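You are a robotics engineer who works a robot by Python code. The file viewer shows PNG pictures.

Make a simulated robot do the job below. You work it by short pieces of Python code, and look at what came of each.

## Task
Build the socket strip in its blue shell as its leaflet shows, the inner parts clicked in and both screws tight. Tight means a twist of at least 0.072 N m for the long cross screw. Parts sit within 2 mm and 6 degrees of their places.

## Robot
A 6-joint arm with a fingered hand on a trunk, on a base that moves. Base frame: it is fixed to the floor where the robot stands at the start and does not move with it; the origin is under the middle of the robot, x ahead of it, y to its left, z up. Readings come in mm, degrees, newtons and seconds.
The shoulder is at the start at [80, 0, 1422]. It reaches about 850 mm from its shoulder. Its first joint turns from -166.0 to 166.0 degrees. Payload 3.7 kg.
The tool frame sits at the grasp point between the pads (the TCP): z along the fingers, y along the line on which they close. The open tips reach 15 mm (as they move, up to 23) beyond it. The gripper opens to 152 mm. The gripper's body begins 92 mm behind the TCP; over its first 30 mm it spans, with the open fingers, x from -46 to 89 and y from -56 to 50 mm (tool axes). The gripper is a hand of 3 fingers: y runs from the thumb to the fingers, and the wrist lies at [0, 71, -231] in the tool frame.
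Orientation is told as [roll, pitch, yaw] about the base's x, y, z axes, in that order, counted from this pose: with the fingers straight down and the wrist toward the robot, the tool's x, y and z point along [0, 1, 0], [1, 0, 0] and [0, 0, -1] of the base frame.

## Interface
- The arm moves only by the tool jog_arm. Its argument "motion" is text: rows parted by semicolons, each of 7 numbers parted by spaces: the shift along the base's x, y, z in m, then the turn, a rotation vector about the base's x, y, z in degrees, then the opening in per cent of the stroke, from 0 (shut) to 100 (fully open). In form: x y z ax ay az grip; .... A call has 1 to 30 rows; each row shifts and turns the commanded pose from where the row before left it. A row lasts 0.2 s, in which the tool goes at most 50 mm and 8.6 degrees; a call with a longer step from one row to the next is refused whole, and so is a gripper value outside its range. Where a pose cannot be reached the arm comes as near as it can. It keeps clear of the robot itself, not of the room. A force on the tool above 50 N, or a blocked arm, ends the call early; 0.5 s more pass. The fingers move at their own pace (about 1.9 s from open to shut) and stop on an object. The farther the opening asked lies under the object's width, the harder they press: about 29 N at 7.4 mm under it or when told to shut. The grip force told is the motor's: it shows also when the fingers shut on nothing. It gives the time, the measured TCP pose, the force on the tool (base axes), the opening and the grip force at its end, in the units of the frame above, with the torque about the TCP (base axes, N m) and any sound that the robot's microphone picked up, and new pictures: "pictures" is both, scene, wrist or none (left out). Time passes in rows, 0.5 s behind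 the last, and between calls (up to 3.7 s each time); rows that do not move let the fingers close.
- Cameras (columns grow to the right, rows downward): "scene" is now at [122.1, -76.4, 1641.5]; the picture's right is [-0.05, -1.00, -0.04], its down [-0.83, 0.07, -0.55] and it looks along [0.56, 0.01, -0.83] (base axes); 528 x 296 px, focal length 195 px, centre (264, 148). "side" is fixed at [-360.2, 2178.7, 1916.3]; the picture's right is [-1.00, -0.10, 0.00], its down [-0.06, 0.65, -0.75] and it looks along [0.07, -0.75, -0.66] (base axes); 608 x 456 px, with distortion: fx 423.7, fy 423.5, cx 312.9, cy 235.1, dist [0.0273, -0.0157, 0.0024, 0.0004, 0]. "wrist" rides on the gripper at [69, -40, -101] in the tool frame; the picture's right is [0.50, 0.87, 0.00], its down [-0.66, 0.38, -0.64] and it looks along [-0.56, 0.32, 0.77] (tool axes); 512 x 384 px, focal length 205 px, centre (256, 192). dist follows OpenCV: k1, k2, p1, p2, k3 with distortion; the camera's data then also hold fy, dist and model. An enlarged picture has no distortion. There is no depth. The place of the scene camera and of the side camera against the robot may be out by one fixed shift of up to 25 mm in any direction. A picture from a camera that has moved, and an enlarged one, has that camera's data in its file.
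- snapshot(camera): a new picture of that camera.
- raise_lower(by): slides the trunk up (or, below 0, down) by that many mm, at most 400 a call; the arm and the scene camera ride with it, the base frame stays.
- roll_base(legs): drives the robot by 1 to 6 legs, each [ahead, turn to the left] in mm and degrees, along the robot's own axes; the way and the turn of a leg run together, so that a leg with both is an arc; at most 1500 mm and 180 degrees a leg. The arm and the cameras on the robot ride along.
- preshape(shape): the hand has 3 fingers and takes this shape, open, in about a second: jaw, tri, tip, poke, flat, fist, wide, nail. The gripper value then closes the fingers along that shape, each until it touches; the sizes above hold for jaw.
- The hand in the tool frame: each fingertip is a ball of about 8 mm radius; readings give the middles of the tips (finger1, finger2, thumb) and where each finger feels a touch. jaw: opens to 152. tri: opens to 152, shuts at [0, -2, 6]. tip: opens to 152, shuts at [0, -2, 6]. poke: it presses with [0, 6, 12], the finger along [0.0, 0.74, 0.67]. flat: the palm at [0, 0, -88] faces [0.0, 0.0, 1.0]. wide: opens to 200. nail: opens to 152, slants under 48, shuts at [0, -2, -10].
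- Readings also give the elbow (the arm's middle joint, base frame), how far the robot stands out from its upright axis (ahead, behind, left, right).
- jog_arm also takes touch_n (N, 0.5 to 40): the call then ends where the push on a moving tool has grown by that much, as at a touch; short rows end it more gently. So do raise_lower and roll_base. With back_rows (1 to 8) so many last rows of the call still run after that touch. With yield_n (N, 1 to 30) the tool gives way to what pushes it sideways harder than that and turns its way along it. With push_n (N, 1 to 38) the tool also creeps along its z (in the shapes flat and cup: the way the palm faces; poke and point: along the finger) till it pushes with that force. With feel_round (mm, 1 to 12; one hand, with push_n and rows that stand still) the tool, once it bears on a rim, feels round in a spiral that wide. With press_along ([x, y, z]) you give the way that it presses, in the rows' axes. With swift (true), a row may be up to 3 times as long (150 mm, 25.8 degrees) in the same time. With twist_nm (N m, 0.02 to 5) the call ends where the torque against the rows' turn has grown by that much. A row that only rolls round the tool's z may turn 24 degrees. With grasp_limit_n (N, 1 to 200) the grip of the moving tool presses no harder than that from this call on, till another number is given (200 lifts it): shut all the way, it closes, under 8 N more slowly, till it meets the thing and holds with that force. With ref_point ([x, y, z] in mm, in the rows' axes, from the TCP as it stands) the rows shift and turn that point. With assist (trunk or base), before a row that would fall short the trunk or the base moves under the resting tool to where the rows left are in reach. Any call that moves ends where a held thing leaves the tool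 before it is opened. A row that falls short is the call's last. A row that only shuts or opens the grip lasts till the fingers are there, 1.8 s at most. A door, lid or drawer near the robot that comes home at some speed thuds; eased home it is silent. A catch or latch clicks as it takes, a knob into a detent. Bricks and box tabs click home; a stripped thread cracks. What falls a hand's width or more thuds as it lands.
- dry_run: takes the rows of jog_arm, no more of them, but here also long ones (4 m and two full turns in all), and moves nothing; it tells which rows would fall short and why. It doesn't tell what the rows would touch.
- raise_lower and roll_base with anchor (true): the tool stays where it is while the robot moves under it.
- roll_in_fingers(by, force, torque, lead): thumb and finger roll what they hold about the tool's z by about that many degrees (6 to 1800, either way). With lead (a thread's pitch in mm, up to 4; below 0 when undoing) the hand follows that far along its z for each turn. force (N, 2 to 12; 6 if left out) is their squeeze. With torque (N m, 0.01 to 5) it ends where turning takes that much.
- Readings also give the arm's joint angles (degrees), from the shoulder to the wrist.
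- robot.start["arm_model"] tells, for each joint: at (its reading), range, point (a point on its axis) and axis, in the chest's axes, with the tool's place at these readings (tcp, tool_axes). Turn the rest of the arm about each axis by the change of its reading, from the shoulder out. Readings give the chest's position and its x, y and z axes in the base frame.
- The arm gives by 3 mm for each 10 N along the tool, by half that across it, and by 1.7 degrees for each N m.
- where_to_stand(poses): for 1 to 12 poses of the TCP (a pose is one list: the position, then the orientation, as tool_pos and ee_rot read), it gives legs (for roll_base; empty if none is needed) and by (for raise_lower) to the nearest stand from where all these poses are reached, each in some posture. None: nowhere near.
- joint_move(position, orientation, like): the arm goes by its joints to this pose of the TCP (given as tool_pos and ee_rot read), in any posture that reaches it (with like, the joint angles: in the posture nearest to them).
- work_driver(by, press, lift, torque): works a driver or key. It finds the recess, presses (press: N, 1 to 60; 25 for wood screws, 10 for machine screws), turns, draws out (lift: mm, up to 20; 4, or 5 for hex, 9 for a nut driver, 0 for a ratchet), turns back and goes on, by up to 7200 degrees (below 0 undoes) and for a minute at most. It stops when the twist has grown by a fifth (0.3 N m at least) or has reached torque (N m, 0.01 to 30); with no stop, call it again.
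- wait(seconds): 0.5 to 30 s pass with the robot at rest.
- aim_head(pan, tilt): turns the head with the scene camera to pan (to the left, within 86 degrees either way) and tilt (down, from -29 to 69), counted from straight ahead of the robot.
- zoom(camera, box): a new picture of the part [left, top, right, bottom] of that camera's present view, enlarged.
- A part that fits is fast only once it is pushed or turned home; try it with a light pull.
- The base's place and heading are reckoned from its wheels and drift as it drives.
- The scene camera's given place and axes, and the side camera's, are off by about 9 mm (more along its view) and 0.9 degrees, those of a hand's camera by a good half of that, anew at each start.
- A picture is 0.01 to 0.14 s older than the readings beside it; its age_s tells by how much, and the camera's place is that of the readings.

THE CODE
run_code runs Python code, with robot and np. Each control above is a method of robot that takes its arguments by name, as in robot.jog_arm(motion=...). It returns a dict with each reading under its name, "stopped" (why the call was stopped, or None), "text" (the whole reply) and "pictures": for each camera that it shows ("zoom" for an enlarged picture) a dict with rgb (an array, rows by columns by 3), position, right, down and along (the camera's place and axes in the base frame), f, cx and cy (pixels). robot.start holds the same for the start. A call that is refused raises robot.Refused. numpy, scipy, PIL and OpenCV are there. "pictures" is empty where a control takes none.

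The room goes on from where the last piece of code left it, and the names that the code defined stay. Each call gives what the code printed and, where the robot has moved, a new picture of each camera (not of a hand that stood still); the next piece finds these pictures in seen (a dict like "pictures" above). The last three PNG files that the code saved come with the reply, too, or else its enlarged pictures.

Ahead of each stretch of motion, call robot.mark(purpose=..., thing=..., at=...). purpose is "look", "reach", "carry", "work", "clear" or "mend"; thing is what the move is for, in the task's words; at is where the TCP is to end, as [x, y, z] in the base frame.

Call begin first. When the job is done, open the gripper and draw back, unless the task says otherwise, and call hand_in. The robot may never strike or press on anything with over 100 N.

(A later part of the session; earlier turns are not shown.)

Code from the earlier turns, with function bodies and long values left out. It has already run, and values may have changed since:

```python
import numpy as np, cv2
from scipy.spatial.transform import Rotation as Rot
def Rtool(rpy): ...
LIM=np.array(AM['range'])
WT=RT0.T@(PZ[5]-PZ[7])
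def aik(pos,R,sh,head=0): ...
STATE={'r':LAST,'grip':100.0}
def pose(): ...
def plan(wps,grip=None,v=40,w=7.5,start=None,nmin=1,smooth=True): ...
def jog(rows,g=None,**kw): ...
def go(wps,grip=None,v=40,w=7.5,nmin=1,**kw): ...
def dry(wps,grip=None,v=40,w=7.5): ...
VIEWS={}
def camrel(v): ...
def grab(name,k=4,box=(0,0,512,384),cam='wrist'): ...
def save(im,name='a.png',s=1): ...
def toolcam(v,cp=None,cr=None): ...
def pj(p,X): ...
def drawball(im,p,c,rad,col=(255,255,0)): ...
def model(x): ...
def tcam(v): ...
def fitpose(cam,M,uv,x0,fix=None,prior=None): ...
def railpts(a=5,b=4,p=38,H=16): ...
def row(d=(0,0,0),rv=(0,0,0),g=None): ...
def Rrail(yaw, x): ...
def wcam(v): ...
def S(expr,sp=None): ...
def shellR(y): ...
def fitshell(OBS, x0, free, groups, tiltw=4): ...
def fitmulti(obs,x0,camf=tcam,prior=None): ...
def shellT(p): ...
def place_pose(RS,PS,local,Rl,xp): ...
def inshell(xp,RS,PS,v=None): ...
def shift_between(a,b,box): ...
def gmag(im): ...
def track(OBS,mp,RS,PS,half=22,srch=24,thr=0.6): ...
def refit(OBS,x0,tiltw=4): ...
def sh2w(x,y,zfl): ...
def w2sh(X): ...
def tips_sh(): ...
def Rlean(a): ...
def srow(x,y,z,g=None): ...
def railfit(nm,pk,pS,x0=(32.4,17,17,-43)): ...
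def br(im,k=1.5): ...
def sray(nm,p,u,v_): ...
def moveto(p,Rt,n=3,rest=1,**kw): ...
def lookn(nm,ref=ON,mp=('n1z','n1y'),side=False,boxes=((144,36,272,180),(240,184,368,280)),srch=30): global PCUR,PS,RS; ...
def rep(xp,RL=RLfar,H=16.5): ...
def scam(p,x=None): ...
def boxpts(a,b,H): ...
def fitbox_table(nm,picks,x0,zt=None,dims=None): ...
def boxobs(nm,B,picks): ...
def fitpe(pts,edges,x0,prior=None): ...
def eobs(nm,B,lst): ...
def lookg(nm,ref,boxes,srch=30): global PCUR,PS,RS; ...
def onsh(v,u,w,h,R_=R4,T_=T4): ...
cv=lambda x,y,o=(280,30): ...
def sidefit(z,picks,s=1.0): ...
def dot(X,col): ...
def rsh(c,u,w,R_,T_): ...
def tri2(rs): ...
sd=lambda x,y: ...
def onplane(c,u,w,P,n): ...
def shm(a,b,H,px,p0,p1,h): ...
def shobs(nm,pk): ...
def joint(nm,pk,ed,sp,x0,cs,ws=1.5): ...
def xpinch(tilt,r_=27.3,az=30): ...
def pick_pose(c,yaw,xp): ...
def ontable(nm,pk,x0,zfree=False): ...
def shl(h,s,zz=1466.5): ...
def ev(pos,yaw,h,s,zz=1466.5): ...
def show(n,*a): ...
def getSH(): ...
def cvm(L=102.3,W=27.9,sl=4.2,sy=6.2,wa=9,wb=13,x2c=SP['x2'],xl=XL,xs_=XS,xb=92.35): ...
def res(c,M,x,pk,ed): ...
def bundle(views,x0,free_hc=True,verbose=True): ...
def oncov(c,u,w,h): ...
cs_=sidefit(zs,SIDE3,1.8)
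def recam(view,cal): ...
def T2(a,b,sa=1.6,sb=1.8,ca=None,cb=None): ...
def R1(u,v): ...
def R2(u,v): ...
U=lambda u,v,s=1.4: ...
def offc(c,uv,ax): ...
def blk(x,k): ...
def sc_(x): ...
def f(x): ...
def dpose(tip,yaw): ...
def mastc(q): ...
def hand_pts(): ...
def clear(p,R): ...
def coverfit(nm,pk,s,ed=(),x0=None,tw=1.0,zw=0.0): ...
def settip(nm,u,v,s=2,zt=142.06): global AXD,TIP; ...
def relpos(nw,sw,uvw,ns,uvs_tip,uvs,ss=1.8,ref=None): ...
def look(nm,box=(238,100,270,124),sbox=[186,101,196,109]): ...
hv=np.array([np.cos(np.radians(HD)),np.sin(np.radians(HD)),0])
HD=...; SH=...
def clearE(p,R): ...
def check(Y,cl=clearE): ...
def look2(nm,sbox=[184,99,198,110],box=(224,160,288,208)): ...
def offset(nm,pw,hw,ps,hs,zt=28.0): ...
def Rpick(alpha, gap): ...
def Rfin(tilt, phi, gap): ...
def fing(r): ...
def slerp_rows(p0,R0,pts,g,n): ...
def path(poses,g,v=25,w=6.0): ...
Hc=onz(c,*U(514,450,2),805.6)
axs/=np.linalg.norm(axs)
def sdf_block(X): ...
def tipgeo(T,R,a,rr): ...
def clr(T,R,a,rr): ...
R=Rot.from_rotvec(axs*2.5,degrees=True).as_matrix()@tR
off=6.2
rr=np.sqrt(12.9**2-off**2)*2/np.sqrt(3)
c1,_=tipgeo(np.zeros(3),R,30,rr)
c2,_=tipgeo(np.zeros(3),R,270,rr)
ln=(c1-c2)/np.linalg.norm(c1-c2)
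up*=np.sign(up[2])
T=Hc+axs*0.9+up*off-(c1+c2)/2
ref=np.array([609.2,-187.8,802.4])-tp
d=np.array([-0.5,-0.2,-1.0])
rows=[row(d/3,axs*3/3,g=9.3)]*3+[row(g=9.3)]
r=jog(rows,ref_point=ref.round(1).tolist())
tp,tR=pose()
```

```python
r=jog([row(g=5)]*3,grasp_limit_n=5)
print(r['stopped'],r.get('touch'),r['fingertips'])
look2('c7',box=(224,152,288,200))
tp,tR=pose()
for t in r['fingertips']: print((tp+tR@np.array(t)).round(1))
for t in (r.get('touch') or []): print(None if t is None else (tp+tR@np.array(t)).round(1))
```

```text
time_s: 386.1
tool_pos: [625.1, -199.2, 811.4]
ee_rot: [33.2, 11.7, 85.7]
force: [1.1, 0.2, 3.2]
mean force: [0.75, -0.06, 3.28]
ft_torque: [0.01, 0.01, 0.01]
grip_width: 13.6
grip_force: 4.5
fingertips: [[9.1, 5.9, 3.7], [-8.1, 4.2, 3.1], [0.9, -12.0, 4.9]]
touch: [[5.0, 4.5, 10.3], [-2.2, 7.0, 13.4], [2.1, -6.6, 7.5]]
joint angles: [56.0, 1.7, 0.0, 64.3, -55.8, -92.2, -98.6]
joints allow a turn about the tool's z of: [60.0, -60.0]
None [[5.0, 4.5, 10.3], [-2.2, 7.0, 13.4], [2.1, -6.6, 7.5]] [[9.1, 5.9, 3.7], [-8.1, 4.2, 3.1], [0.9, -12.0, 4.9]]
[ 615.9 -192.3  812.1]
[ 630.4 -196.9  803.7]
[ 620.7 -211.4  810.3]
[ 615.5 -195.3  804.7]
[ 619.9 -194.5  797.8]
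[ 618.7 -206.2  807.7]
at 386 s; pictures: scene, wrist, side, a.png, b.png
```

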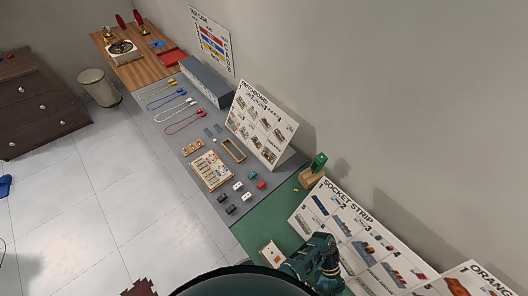

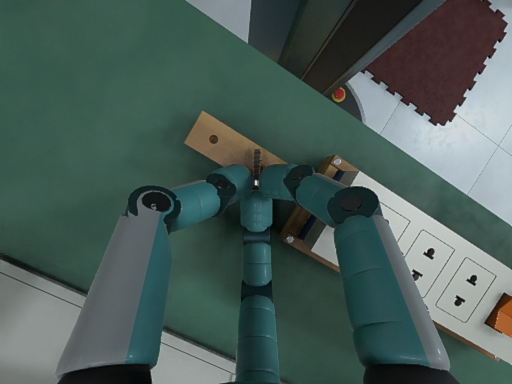

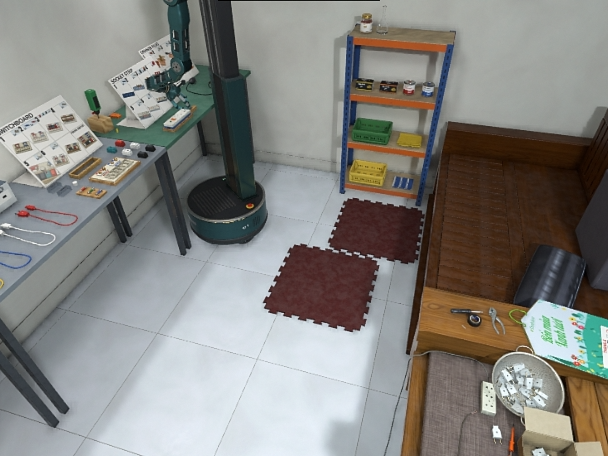

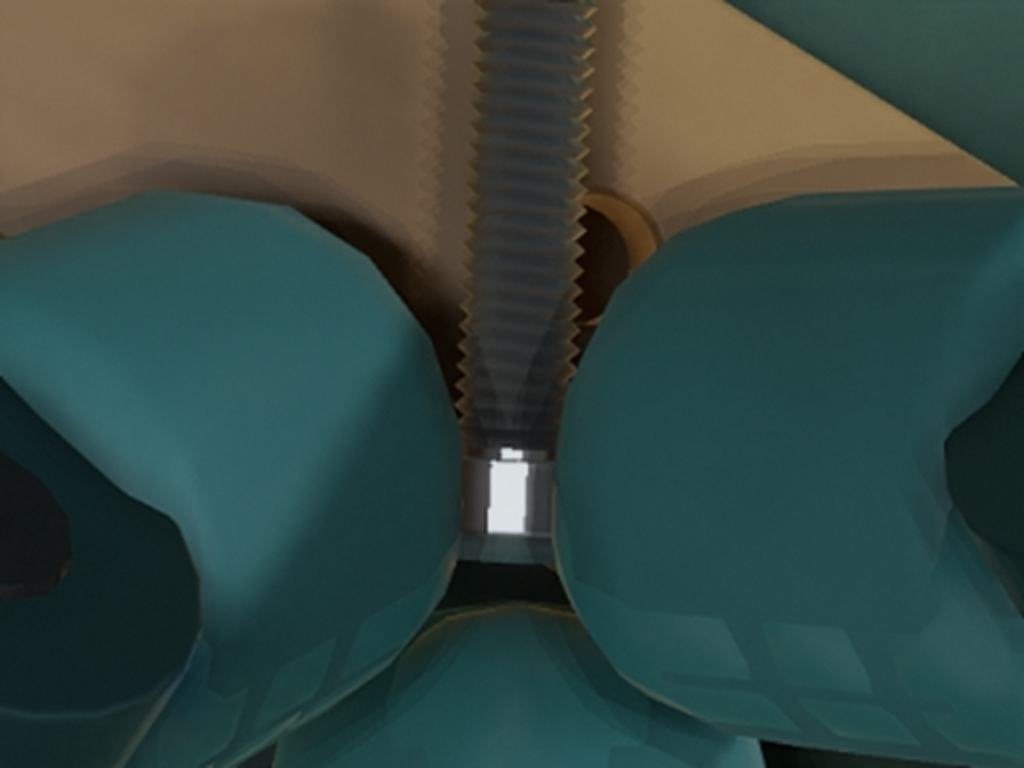

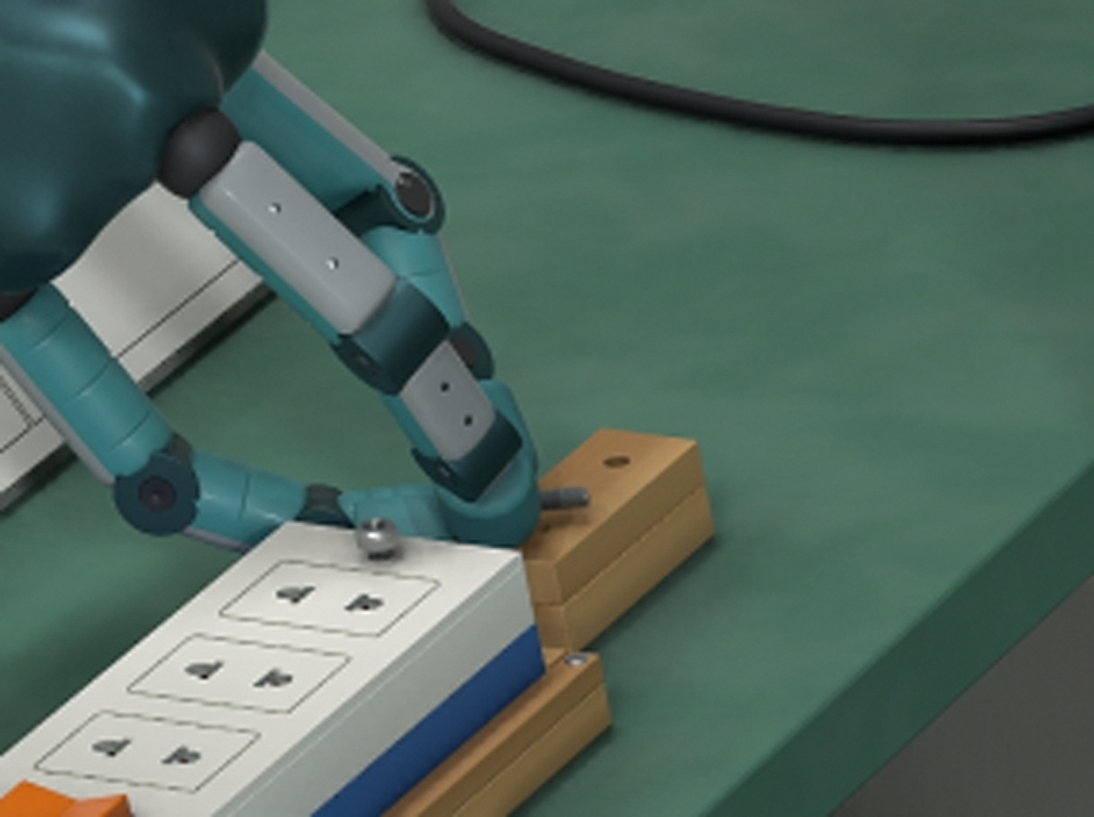

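```python
robot.mark(purpose='mend',thing='second cross screw',at=[625.6,-199,814])
r=jog([row((0.08,0.03,0.5),g=5)]*6)
print(r['stopped'],r.get('touch'),r['fingertips'])
look2('c8',box=(224,152,288,200))
tp,tR=pose()
for t in r['fingertips']: print((tp+tR@np.array(t)).round(1))
for t in (r.get('touch') or []): print(None if t is None else (tp+tR@np.array(t)).round(1))
```

```text
time_s: 387.8
tool_pos: [624.9, -199.3, 813.3]
ee_rot: [33.0, 11.7, 85.7]
force: [3.0, -0.6, -0.3]
ft_torque: [-0.01, -0.03, -0.01]
grip_width: 10.8
grip_force: 5.1
fingertips: [[8.6, 5.2, 5.5], [-8.5, 5.7, 3.9], [0.2, -9.9, 4.8]]
touch: [[3.5, 0.9, 8.3], [-4.4, 8.4, 13.4], [1.0, -4.7, 8.6]]
joint angles: [55.8, 1.4, 0.0, 65.2, -55.7, -92.6, -99.0]
joints allow a turn about the tool's z of: [70.0, -60.0]
None [[3.5, 0.9, 8.3], [-4.4, 8.4, 13.4], [1.0, -4.7, 8.6]] [[8.6, 5.2, 5.5], [-8.5, 5.7, 3.9], [0.2, -9.9, 4.8]]
[ 615.1 -193.4  812.3]
[ 630.2 -195.7  804.4]
[ 621.3 -209.6  811.5]
[ 617.5 -198.9  808.2]
[ 621.7 -193.6  798.2]
[ 618.9 -204.8  807.7]
at 388 s; pictures: scene, wrist, side, a.png, b.png
```

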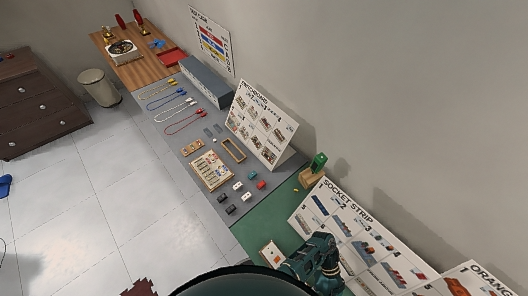

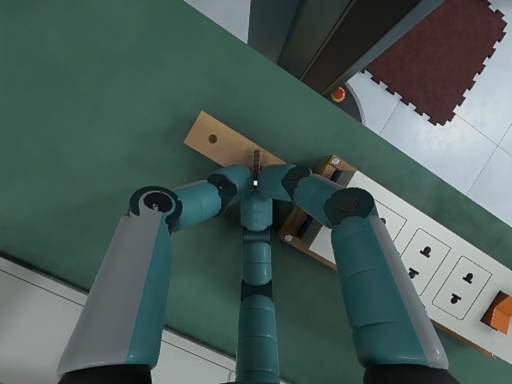

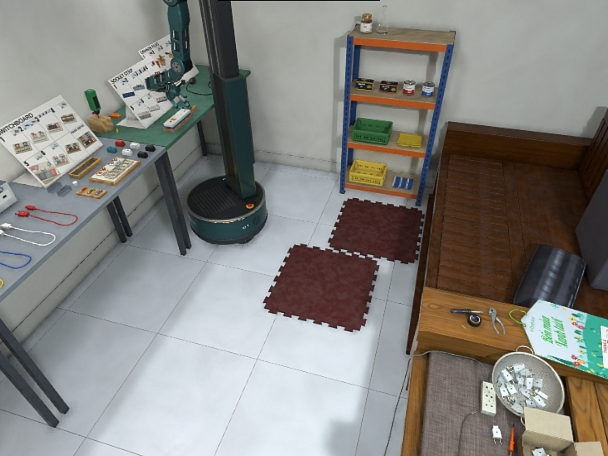

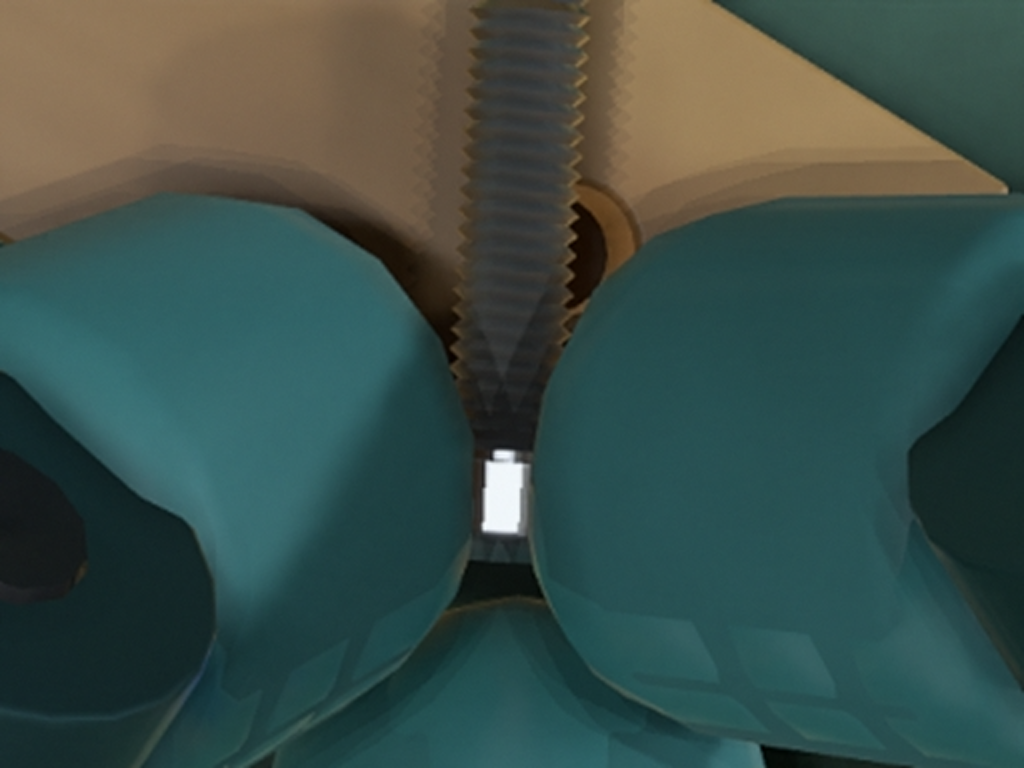

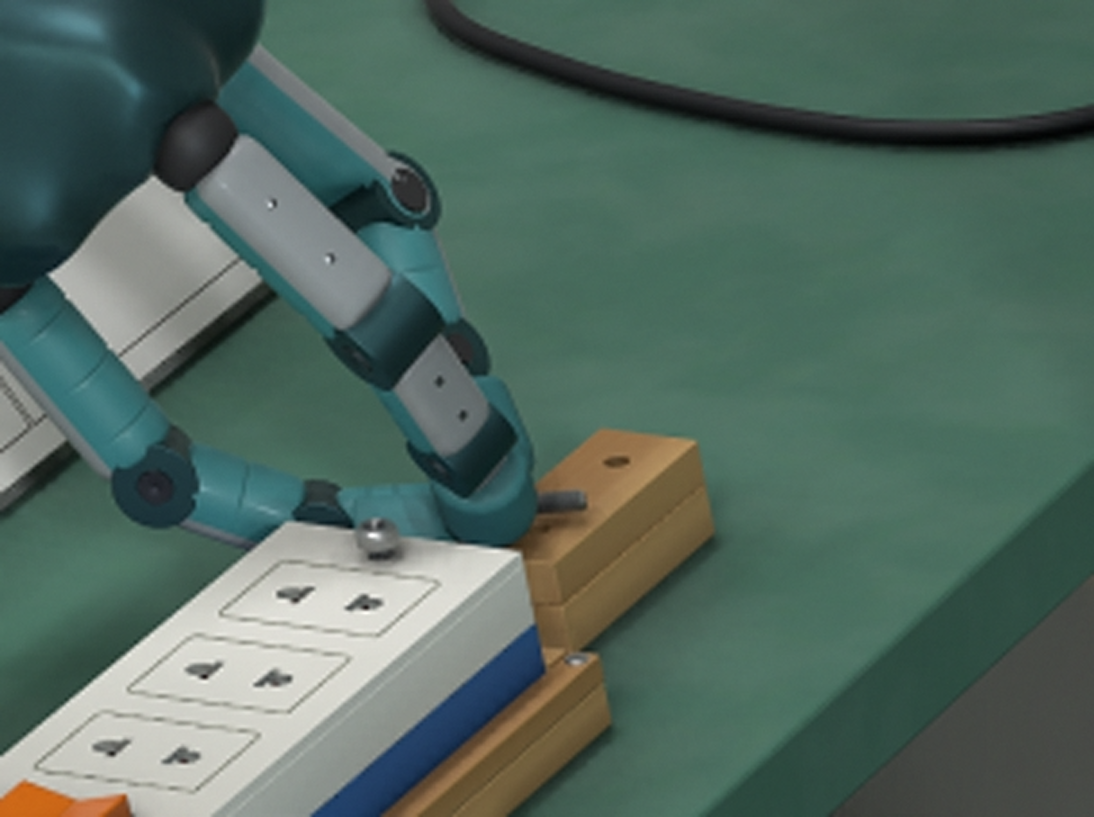

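```python
r=jog([row((0.08,0.03,0.4),g=5)]*4)
print(r['stopped'],r.get('touch'),r['fingertips'])
look2('c9',box=(224,152,288,200))
tp,tR=pose()
for t in r['fingertips']: print((tp+tR@np.array(t)).round(1))
for t in (r.get('touch') or []): print(None if t is None else (tp+tR@np.array(t)).round(1))
ims=[cv2.resize(VIEWS[n+'s']['rgb'][240:320,270:360],None,fx=4,fy=4,interpolation=cv2.INTER_CUBIC) for n in ('c6','c7','c8','c9')]
save(np.vstack([np.hstack(ims[:2]),np.hstack(ims[2:])]),'c.png',1.4)
```

```text
time_s: 389.1
tool_pos: [625.0, -199.6, 817.3]
ee_rot: [33.1, 11.7, 85.7]
force: [0.8, 1.2, 2.0]
ft_torque: [0.03, -0.01, 0.04]
grip_width: 9.4
grip_force: 3.3
fingertips: [[8.1, 4.9, 4.9], [-7.2, 3.4, 4.3], [0.2, -9.9, 4.8]]
touch: [-, [-1.6, 5.9, 8.0], [-0.5, -4.3, 8.1]]
joint angles: [55.8, 1.3, 0.0, 65.8, -55.7, -92.9, -99.5]
joints allow a turn about the tool's z of: [80.0, -60.0]
None [None, [-1.6, 5.9, 8.0], [-0.5, -4.3, 8.1]] [[8.1, 4.9, 4.9], [-7.2, 3.4, 4.3], [0.2, -9.9, 4.8]]
[ 615.9 -194.   816.6]
[ 628.8 -198.1  809.2]
[ 621.4 -209.8  815.5]
None
[ 622.3 -195.1  808.7]
[ 620.6 -204.9  811.3]
at 389 s; pictures: scene, wrist, side, a.png, b.png, c.png
```

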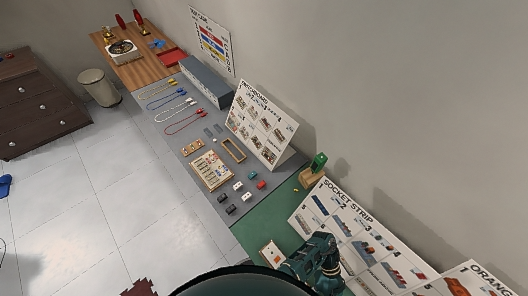

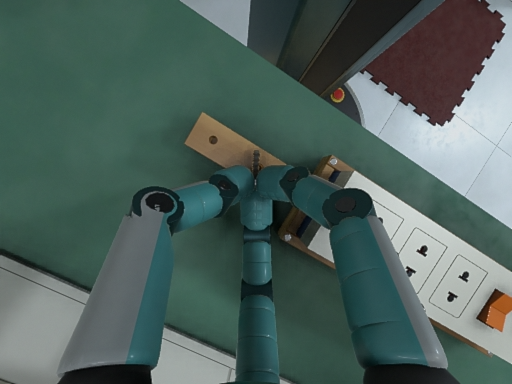

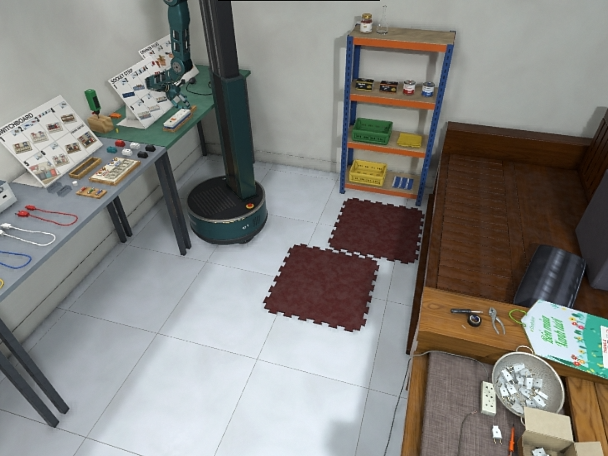

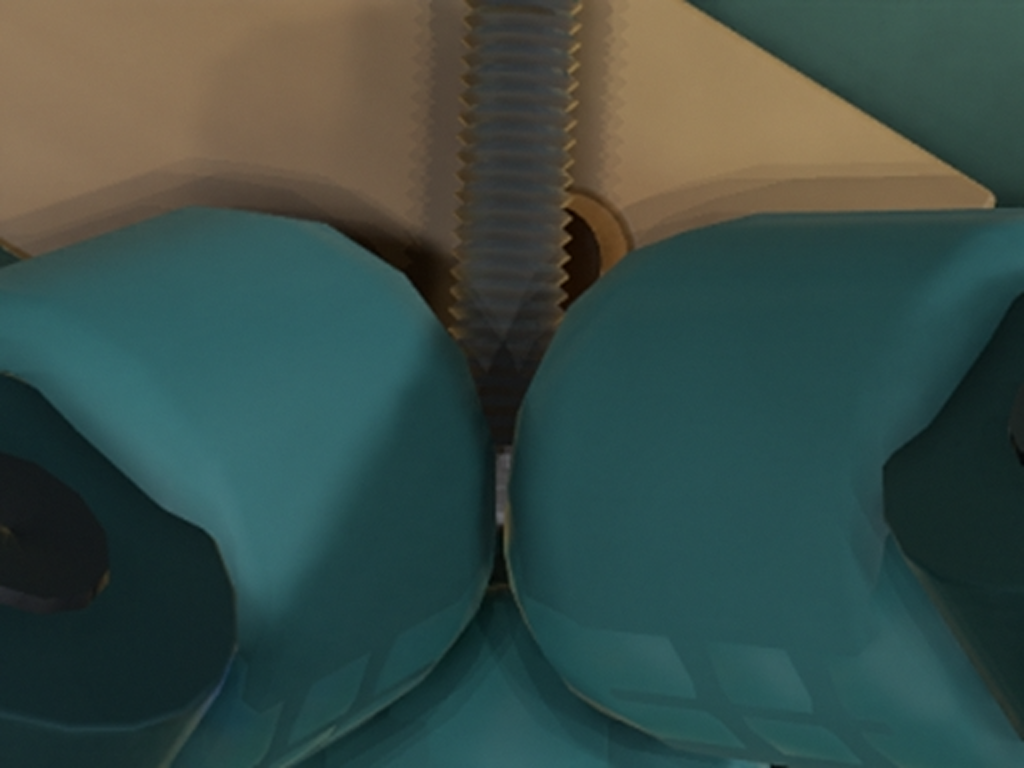

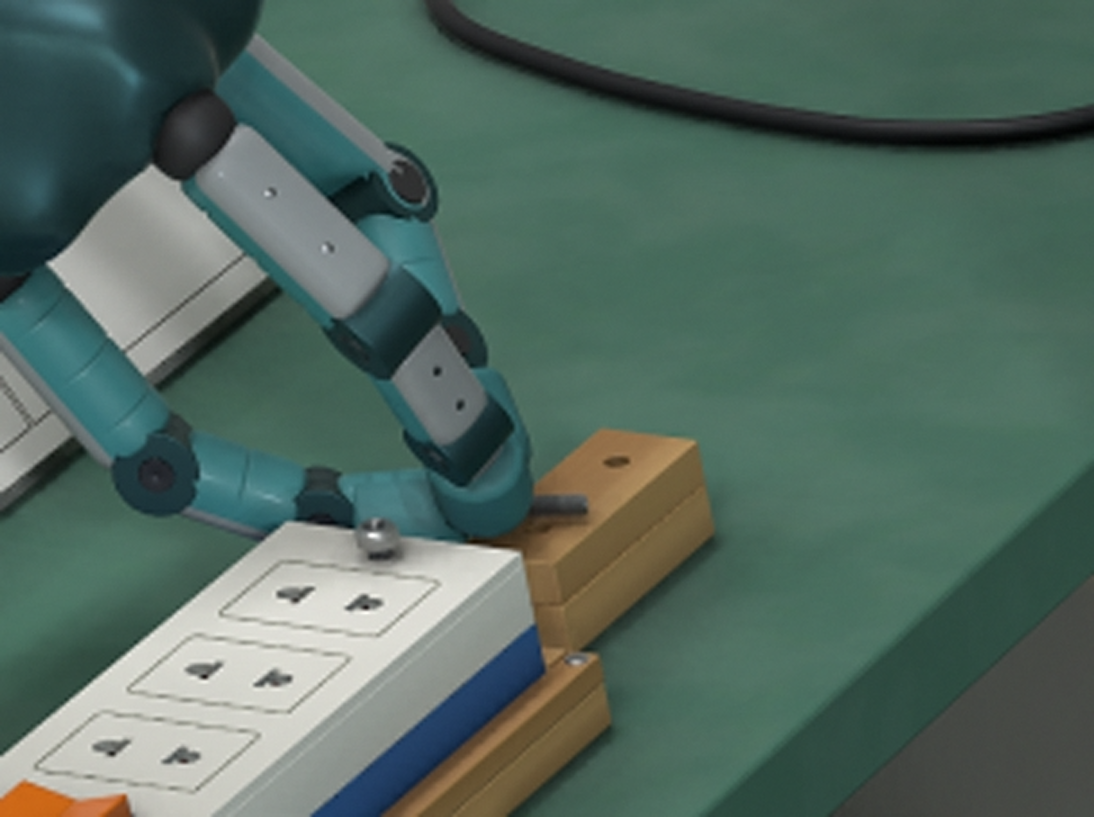

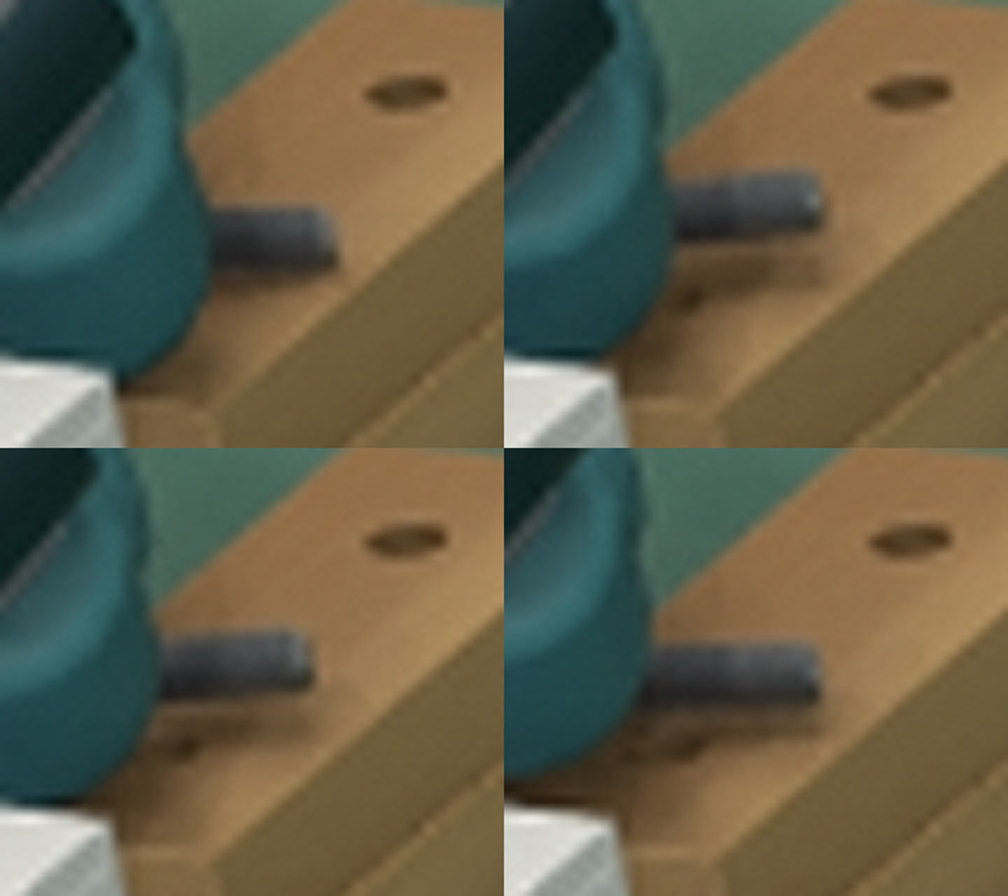

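```python
z=robot.zoom(camera='side',box=[150,55,254,133])['pictures']['zoom'];VIEWS['sv']=z
c=recam(z,cs_)
img=cv2.resize(z['rgb'],None,fx=2,fy=2,interpolation=cv2.INTER_CUBIC).copy()
for x in range(500,901,50):
    for y in range(-700,-99,100):
        u,v=pj(c,np.array([x,y,781.]));u,v=int((u+.5)*2),int((v+.5)*2)
        cv2.circle(img,(u,v),2,(255,255,0),-1)
        if x%100==0: cv2.putText(img,'%d,%d'%(x,y),(u+3,v-3),0,0.4,(255,255,0),1)
save(img,'a.png',1)
for sh,hd,nm in ((SH,HD,'now'),(np.array(SH)-255*np.r_[hv[:2],0],HD,'back')):
  for cn,P,phi in (('far-left',(609.5,-254.5,804),125),('far-left',(609.5,-254.5,804),112),('far-left',(609.5,-254.5,804),138),('near-left',(583.5,-250,804),35)):
    for gap in (90,210,330):
        R=Rfin(68,phi,gap);q,m=aik(np.array(P)-R@[0,0,5],R,sh,hd)
        print(nm,cn,phi,gap,None if q is None else q[[0,1,3,4,5,6]].round(0),round(m),None if q is None else round(mastc(q)))
print(LIM)
```

```text
now far-left 125 90 None -200 None
now far-left 125 210 None -98 None
now far-left 125 330 None -104 None
now far-left 112 90 None -200 None
now far-left 112 210 None -103 None
now far-left 112 330 None -99 None
now far-left 138 90 None -196 None
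now far-left 138 210 None -89 None
now far-left 138 330 None -105 None
now near-left 35 90 None -133 None
now near-left 35 210 None -58 None
now near-left 35 330 None -14 None
back far-left 125 90 None -215 None
back far-left 125 210 None -137 None
back far-left 125 330 None -100 None
back far-left 112 90 None -198 None
back far-left 112 210 None -126 None
back far-left 112 330 None -80 None
back far-left 138 90 None -228 None
back far-left 138 210 None -145 None
back far-left 138 330 None -118 None
back near-left 35 90 None -65 None
back near-left 35 210 [ 96.  14.  29.  36. -87. -69.] 9 83
back near-left 35 330 [ 97. -11.  60.  82. -38. 165.] 7 99
[[-164.  164.]
 [ -66.  124.]
 [   0.    0.]
 [   2.  147.]
 [-164.  164.]
 [-115.   55.]
 [-172.  172.]]
at 389 s; pictures: a.png
```

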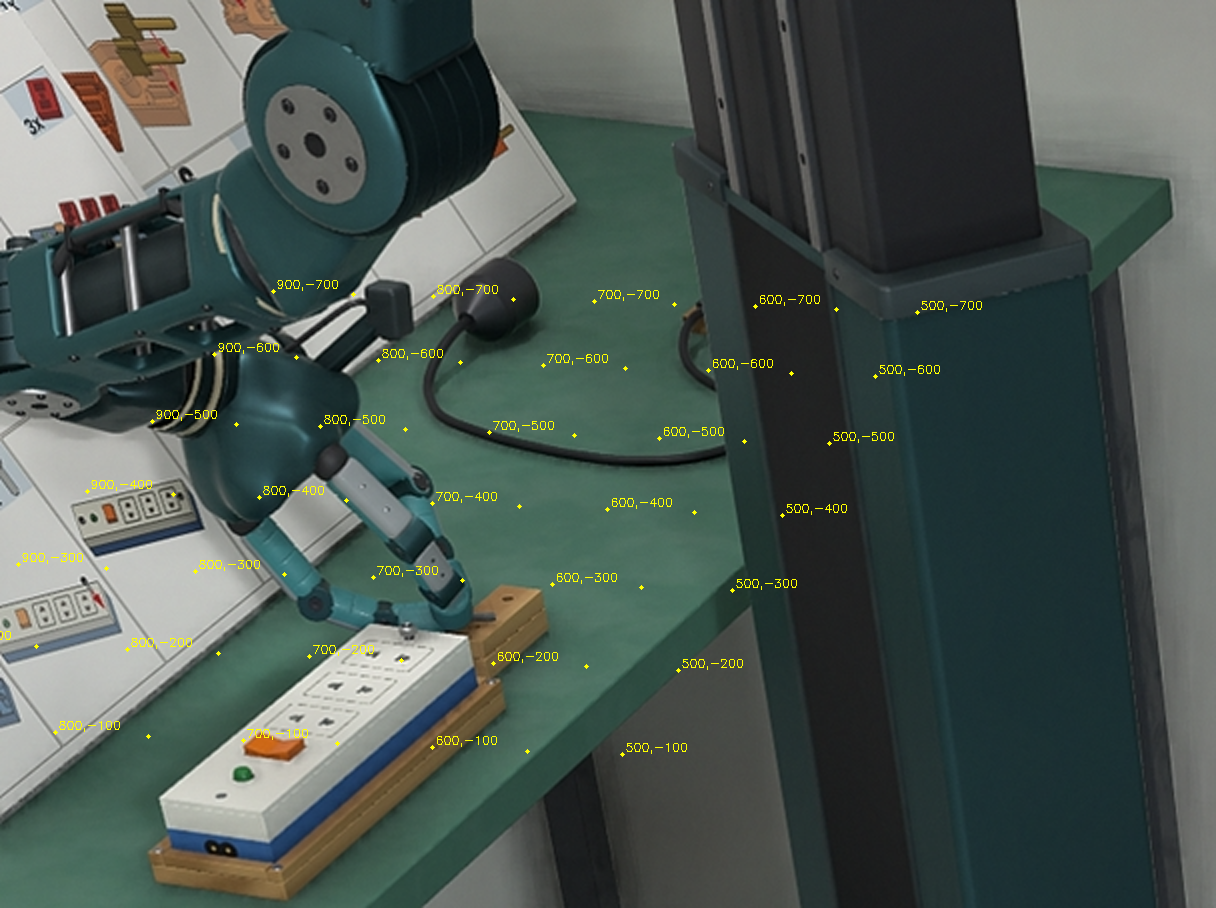

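```python
for back in (0,255):
 for dz in (-100,-200,-300):
  sh=np.array(SH)-back*np.r_[hv[:2],0]+[0,0,dz]
  for cn,P,phi in (('far-left',(609.5,-254.5,804),125),('far-left',(609.5,-254.5,804),110),('near-left',(583.5,-250,804),35),('near-left',(583.5,-250,804),50)):
    out=[]
    for gap in (90,210):
        R=Rfin(66,phi,gap);q,m=aik(np.array(P)-R@[0,0,5],R,sh,HD)
        W=np.array(P)+R@(WT-[0,0,5])
        out.append((gap,None if q is None else q[[0,1,3,4,5,6]].round(0).astype(int).tolist(),round(m),None if q is None else round(mastc(q)),W.round().astype(int).tolist()))
    print(back,dz,cn,phi,out[1] if out[1][2]>out[0][2] else out[0],'| other m',min(out[0][2],out[1][2]))
```

```text
0 -100 far-left 125 (210, None, -17, None, [775, -384, 932]) | other m -116
0 -100 far-left 110 (210, None, -23, None, [736, -422, 932]) | other m -117
0 -100 near-left 35 (210, [136, 21, 49, 4, -122, -91], -7, -13, [454, -415, 932]) | other m -42
0 -100 near-left 50 (210, [130, 28, 35, -3, -116, -100], -1, 31, [501, -443, 932]) | other m -63
0 -200 far-left 125 (210, [92, 28, 60, -40, -125, -149], -10, 89, [775, -384, 932]) | other m -47
0 -200 far-left 110 (210, [99, 30, 56, -33, -129, -140], -14, 78, [736, -422, 932]) | other m -47
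0 -200 near-left 35 (90, [148, 18, 54, 92, -144, 81], -29, -17, [384, -390, 835]) | other m -33
0 -200 near-left 50 (210, [130, 20, 73, -5, -145, -103], -30, 4, [501, -443, 932]) | other m -35
0 -300 far-left 125 (210, [92, 28, 81, -54, -140, -171], -25, 89, [775, -384, 932]) | other m -59
0 -300 far-left 110 (210, [99, 30, 78, -49, -145, -161], -30, 77, [736, -422, 932]) | other m -60
0 -300 near-left 35 (90, [148, 13, 84, 122, -136, 118], -21, 5, [384, -390, 835]) | other m -53
0 -300 near-left 50 (90, [140, 20, 74, 124, -144, 120], -29, -14, [427, -437, 835]) | other m -51
255 -100 far-left 125 (210, None, -61, None, [775, -384, 932]) | other m -133
255 -100 far-left 110 (210, None, -46, None, [736, -422, 932]) | other m -111
255 -100 near-left 35 (90, [107, -2, 54, 96, -109, 55], 6, 90, [384, -390, 835]) | other m 1
255 -100 near-left 50 (90, [103, 11, 37, 87, -117, 51], -2, 74, [427, -437, 835]) | other m -4
255 -200 far-left 125 (210, None, -1, None, [775, -384, 932]) | other m -65
255 -200 far-left 110 (210, [68, 39, 39, -2, -131, -99], -16, 185, [736, -422, 932]) | other m -41
255 -200 near-left 35 (90, [107, -12, 90, 104, -104, 81], 11, 108, [384, -390, 835]) | other m -16
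255 -200 near-left 50 (90, [103, -2, 81, 102, -114, 84], 1, 91, [427, -437, 835]) | other m -23
255 -300 far-left 125 (90, None, -6, None, [749, -454, 835]) | other m -35
255 -300 far-left 110 (90, [77, 37, 43, 105, -146, 97], -31, 148, [693, -484, 835]) | other m -41
255 -300 near-left 35 (90, [107, -15, 115, 108, -98, 103], 17, 112, [384, -390, 835]) | other m -27
255 -300 near-left 50 (90, [103, -5, 105, 111, -108, 107], 7, 95, [427, -437, 835]) | other m -35
at 389 s; pictures: none, as the robot has not moved
```

```python
robot.mark(purpose='mend',thing='second cross screw',at=[616,-200,862])
tp,tR=pose()
Rv=Rtool([0,0,79])
rows,P,R=path([(tp+[0.5,0,12],tR),((616,-200.3,862),Rv)],12,v=12,w=6)
rows=[row(g=12)]+rows
print(robot.dry_run(motion='; '.join(rows))['text'])
for p_,R_ in zip(P,R):
    q,m=aik(p_,R_,SH,HD);print(p_.round(),q[[0,1,3,4,5,6]].round(0),round(m),round(mastc(q)))
```

```text
every row is in reach
fingertips at the last pose, as now bent (base frame): [[608.0, -193.0, 855.0], [623.0, -197.0, 856.0], [613.0, -210.0, 855.0]]
[ 625. -200.  817.] [  55.    1.   66.  -55.  -94. -100.] 21 117
[ 625. -200.  823.] [  55.    1.   68.  -56.  -95. -101.] 20 115
[ 625. -200.  832.] [  56.   -2.   75.  -55.  -95. -103.] 20 106
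[ 623. -200.  837.] [  58.   -6.   84.  -53.  -92. -104.] 23 92
[ 622. -200.  843.] [  61.  -10.   92.  -50.  -89. -105.] 26 81
[ 620. -200.  848.] [  65.  -14.   98.  -47.  -86. -105.] 29 73
[ 618. -200.  854.] [  69.  -17.  104.  -44.  -81. -106.] 34 69
[ 617. -200.  859.] [  74.  -20.  108.  -40.  -76. -108.] 39 70
[ 616. -200.  862.] [  77.  -22.  110.  -37.  -73. -109.] 37 72
at 389 s; pictures: scene, wrist, side
```

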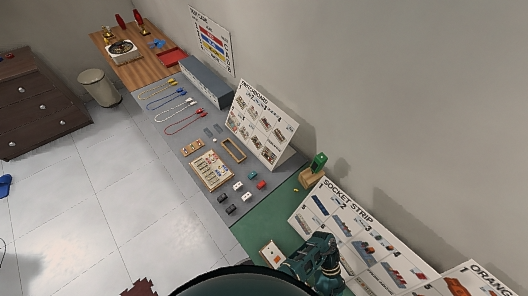

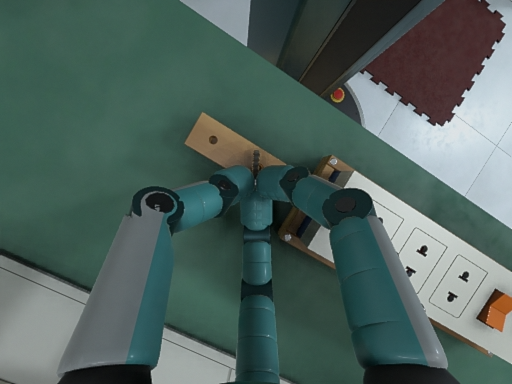

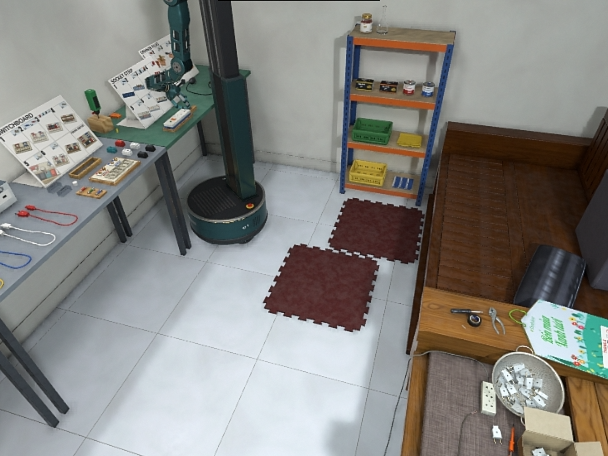

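```python
r=jog(rows)
r=robot.preshape(shape='nail');STATE['r']=r;STATE['grip']=100;print(r['text'])
r=jog([row(g=13)]*2)
print(r['fingertips'],r['grip_width'])
v=grab('n0',4,(192,120,320,216)); save(v['rgb'],'a.png',2)
z=robot.zoom(camera='side',box=[181,88,205,106])['pictures']['zoom'];VIEWS['n0s']=z
save(z['rgb'],'b.png',1.8)
```

```text
time_s: 391.7
tool_pos: [616.1, -198.4, 860.9]
ee_rot: [0.3, -0.4, 79.2]
force: [-0.9, -0.2, 0.0]
ft_torque: [-0.01, -0.04, -0.03]
grip_width: 19.5
grip_force: 0.0
fingertips: [[15.5, 8.9, 6.6], [-16.8, 8.2, 6.1], [-0.1, -17.9, 5.4]]
joint angles: [78.2, -21.7, 0.0, 109.8, -36.9, -71.7, -110.4]
joints allow a turn about the tool's z of: [70.0, -40.0]
time_s: 392.6
tool_pos: [615.9, -198.5, 860.7]
ee_rot: [0.4, -0.3, 79.2]
force: [-0.2, 0.2, 0.3]
ft_torque: [0.03, -0.02, -0.01]
grip_width: 144.1
grip_force: 0.2
shape: nail
fingertips: [[71.9, 41.5, 6.9], [-72.3, 40.3, 6.7], [0.0, -83.7, 6.9]]
joint angles: [78.1, -21.7, 0.0, 109.7, -37.1, -71.8, -110.3]
elbow: [424.4, 28.9, 1133.2]
trunk travel left (down, up): [-826.0, 14.0]
robot x, y, heading: [435.8, -81.7, 40.4]
stands out: [268.0, 268.0, 304.0, 304.0]
chest position: [437.0, -80.9, 1464.5]
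chest axes: [[0.761, 0.6488, 0.0], [-0.6488, 0.761, 0.0001], [0.0, -0.0001, 1.0]]
head pan, tilt: [-2.8, 56.2]
time_s: 395.7
tool_pos: [615.9, -198.5, 860.7]
ee_rot: [0.4, -0.3, 79.2]
force: [-0.2, -0.5, 0.3]
mean force: [-0.02, 0.02, 0.14]
ft_torque: [0.03, -0.04, 0.01]
grip_width: 19.4
grip_force: 0.0
fingertips: [[13.8, 7.3, -11.5], [-13.4, 8.2, -10.7], [-0.2, -17.4, -11.3]]
joint angles: [78.1, -21.7, 0.0, 109.7, -37.1, -71.8, -110.3]
joints allow a turn about the tool's z of: [70.0, -40.0]
[[13.8, 7.3, -11.5], [-13.4, 8.2, -10.7], [-0.2, -17.4, -11.3]] 19.4
at 396 s; pictures: scene, wrist, side, a.png, b.png
```

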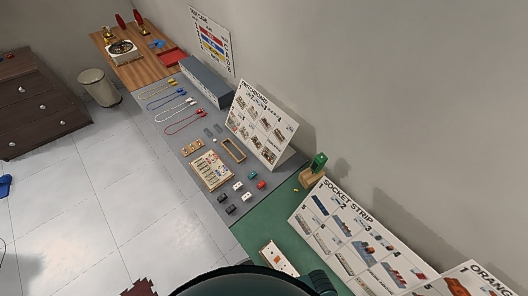

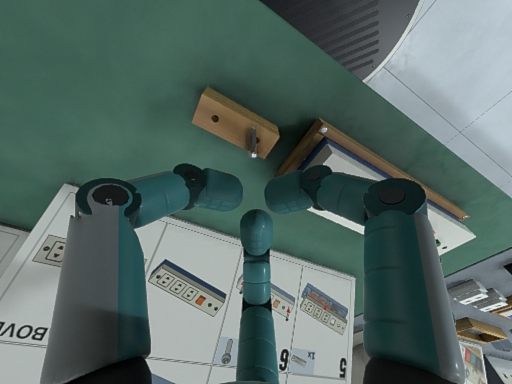

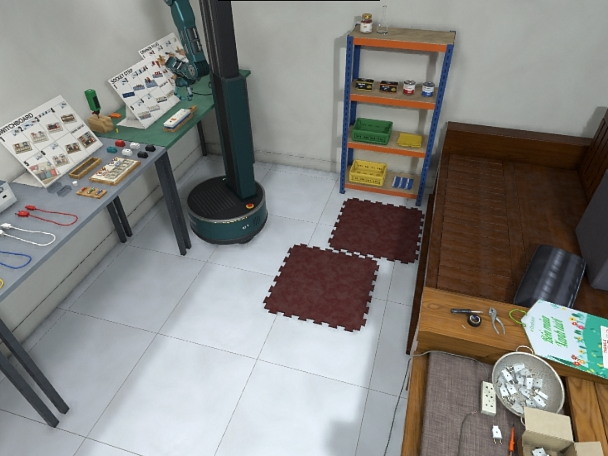

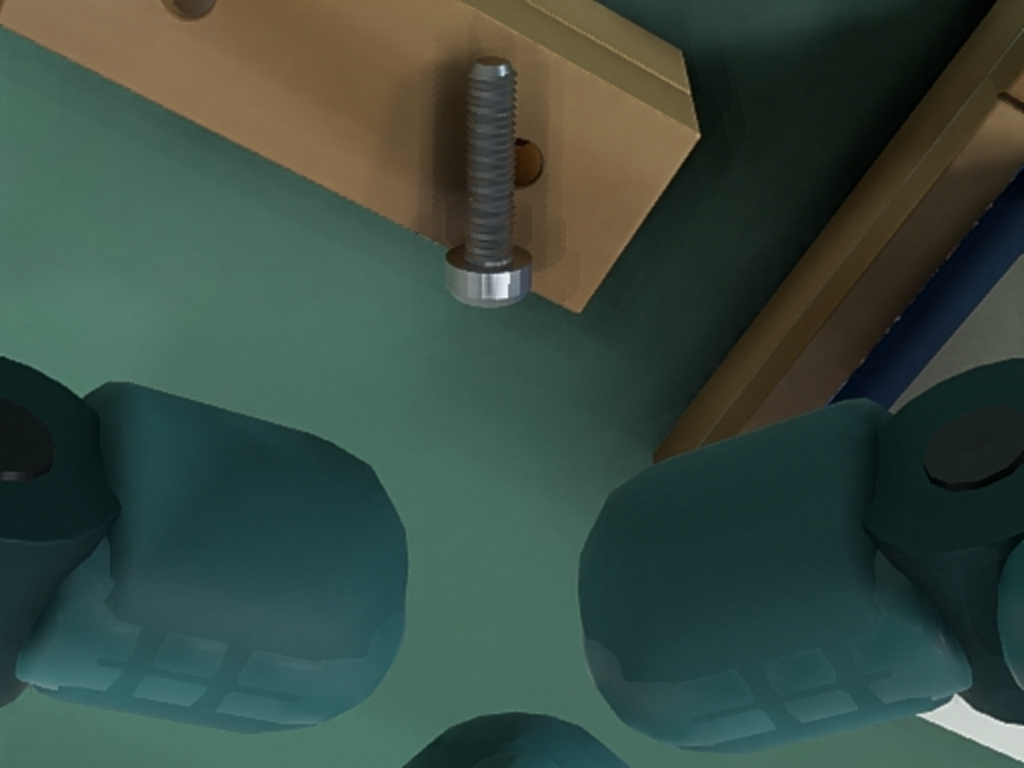

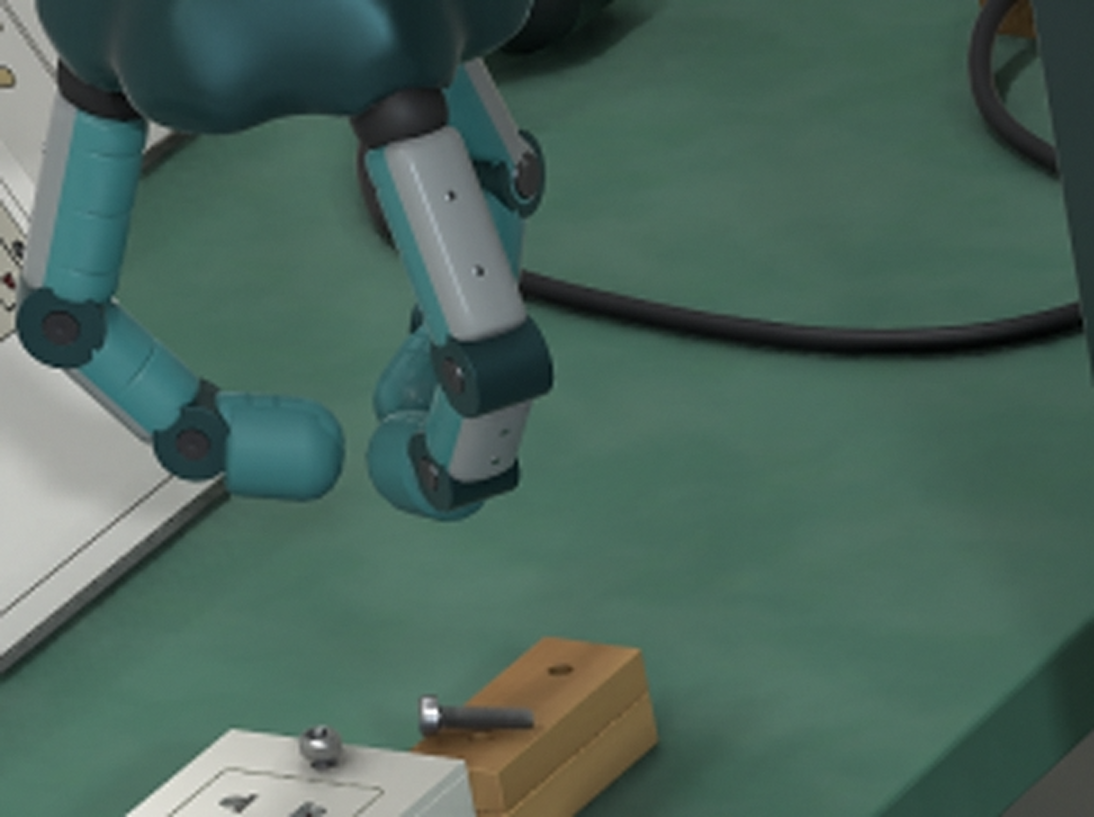

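```python
for dz in (0,-60,-120):
  sh=np.array(SH)+[0,0,dz]
  for gap in (330,210):
    for phi in (50,65,80,95):
      out=[]
      for tilt in (0,25,40,50,60):
        R=Rfin(tilt+1e-3,phi,gap);d=np.array([np.cos(np.radians(phi)),np.sin(np.radians(phi)),0])
        P=np.array([603.3,-236.4,820])+d*8-R@[0,0,-7]
        q,m=aik(P,R,sh,HD)
        out.append('%d: m%d/%s'%(tilt,m,'-' if q is None else '%d q6 %d'%(mastc(q),q[5])))
      print(dz,gap,phi,' | '.join(out))
```

```text
0 330 50 0: m13/105 q6 -39 | 25: m8/120 q6 -57 | 40: m14/93 q6 -68 | 50: m18/64 q6 -73 | 60: m23/23 q6 -75
0 330 65 0: m4/117 q6 -38 | 25: m22/108 q6 -64 | 40: m24/75 q6 -75 | 50: m26/43 q6 -78 | 60: m8/-6 q6 -76
0 330 80 0: m35/127 q6 -45 | 25: m34/97 q6 -72 | 40: m33/61 q6 -80 | 50: m28/28 q6 -82 | 60: m-10/-
0 330 95 0: m47/130 q6 -56 | 25: m35/88 q6 -79 | 40: m29/53 q6 -85 | 50: m19/21 q6 -84 | 60: m-24/-
0 210 50 0: m3/95 q6 -111 | 25: m6/78 q6 -108 | 40: m8/51 q6 -106 | 50: m14/21 q6 -100 | 60: m-19/-
0 210 65 0: m9/95 q6 -105 | 25: m9/80 q6 -105 | 40: m11/54 q6 -103 | 50: m7/47 q6 -94 | 60: m-31/-
0 210 80 0: m16/93 q6 -98 | 25: m13/85 q6 -101 | 40: m14/62 q6 -100 | 50: m-1/- | 60: m-38/-
0 210 95 0: m25/91 q6 -89 | 25: m18/89 q6 -96 | 40: m17/73 q6 -97 | 50: m-3/- | 60: m-41/-
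-60 330 50 0: m10/106 q6 -51 | 25: m1/127 q6 -68 | 40: m6/106 q6 -79 | 50: m7/84 q6 -84 | 60: m10/57 q6 -87
-60 330 65 0: m2/120 q6 -50 | 25: m15/115 q6 -76 | 40: m15/87 q6 -86 | 50: m15/63 q6 -90 | 60: m17/35 q6 -92
-60 330 80 0: m28/131 q6 -56 | 25: m26/104 q6 -83 | 40: m22/73 q6 -92 | 50: m19/49 q6 -95 | 60: m18/21 q6 -96
-60 330 95 0: m34/136 q6 -66 | 25: m24/94 q6 -90 | 40: m17/65 q6 -97 | 50: m14/43 q6 -100 | 60: m16/16 q6 -98
-60 210 50 0: m-8/95 q6 -123 | 25: m-7/82 q6 -122 | 40: m-6/62 q6 -121 | 50: m-5/43 q6 -120 | 60: m-1/17 q6 -116
-60 210 65 0: m-1/94 q6 -116 | 25: m-3/84 q6 -118 | 40: m-4/64 q6 -119 | 50: m-2/45 q6 -117 | 60: m3/36 q6 -111
-60 210 80 0: m5/92 q6 -109 | 25: m0/87 q6 -114 | 40: m0/70 q6 -115 | 50: m0/53 q6 -114 | 60: m8/64 q6 -106
-60 210 95 0: m14/90 q6 -100 | 25: m5/90 q6 -109 | 40: m3/78 q6 -111 | 50: m3/66 q6 -111 | 60: m6/81 q6 -102
-120 330 50 0: m7/106 q6 -64 | 25: m-4/127 q6 -80 | 40: m-1/108 q6 -89 | 50: m-1/91 q6 -94 | 60: m0/71 q6 -97
-120 330 65 0: m0/120 q6 -63 | 25: m8/115 q6 -87 | 40: m7/89 q6 -96 | 50: m6/70 q6 -100 | 60: m6/49 q6 -103
-120 330 80 0: m20/131 q6 -68 | 25: m19/103 q6 -94 | 40: m12/76 q6 -102 | 50: m8/56 q6 -106 | 60: m6/36 q6 -108
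-120 330 95 0: m21/136 q6 -77 | 25: m13/93 q6 -101 | 40: m6/67 q6 -108 | 50: m3/50 q6 -111 | 60: m2/32 q6 -112
-120 210 50 0: m-19/95 q6 -134 | 25: m-19/82 q6 -134 | 40: m-20/65 q6 -135 | 50: m-19/50 q6 -134 | 60: m-18/32 q6 -133
-120 210 65 0: m-12/94 q6 -127 | 25: m-15/84 q6 -130 | 40: m-17/66 q6 -132 | 50: m-17/51 q6 -132 | 60: m-15/34 q6 -130
-120 210 80 0: m-4/93 q6 -119 | 25: m-10/87 q6 -125 | 40: m-13/72 q6 -128 | 50: m-13/59 q6 -128 | 60: m-12/43 q6 -127
-120 210 95 0: m5/90 q6 -109 | 25: m-5/90 q6 -120 | 40: m-9/79 q6 -124 | 50: m-9/70 q6 -124 | 60: m-8/58 q6 -123
at 396 s; pictures: none, as the robot has not moved
```

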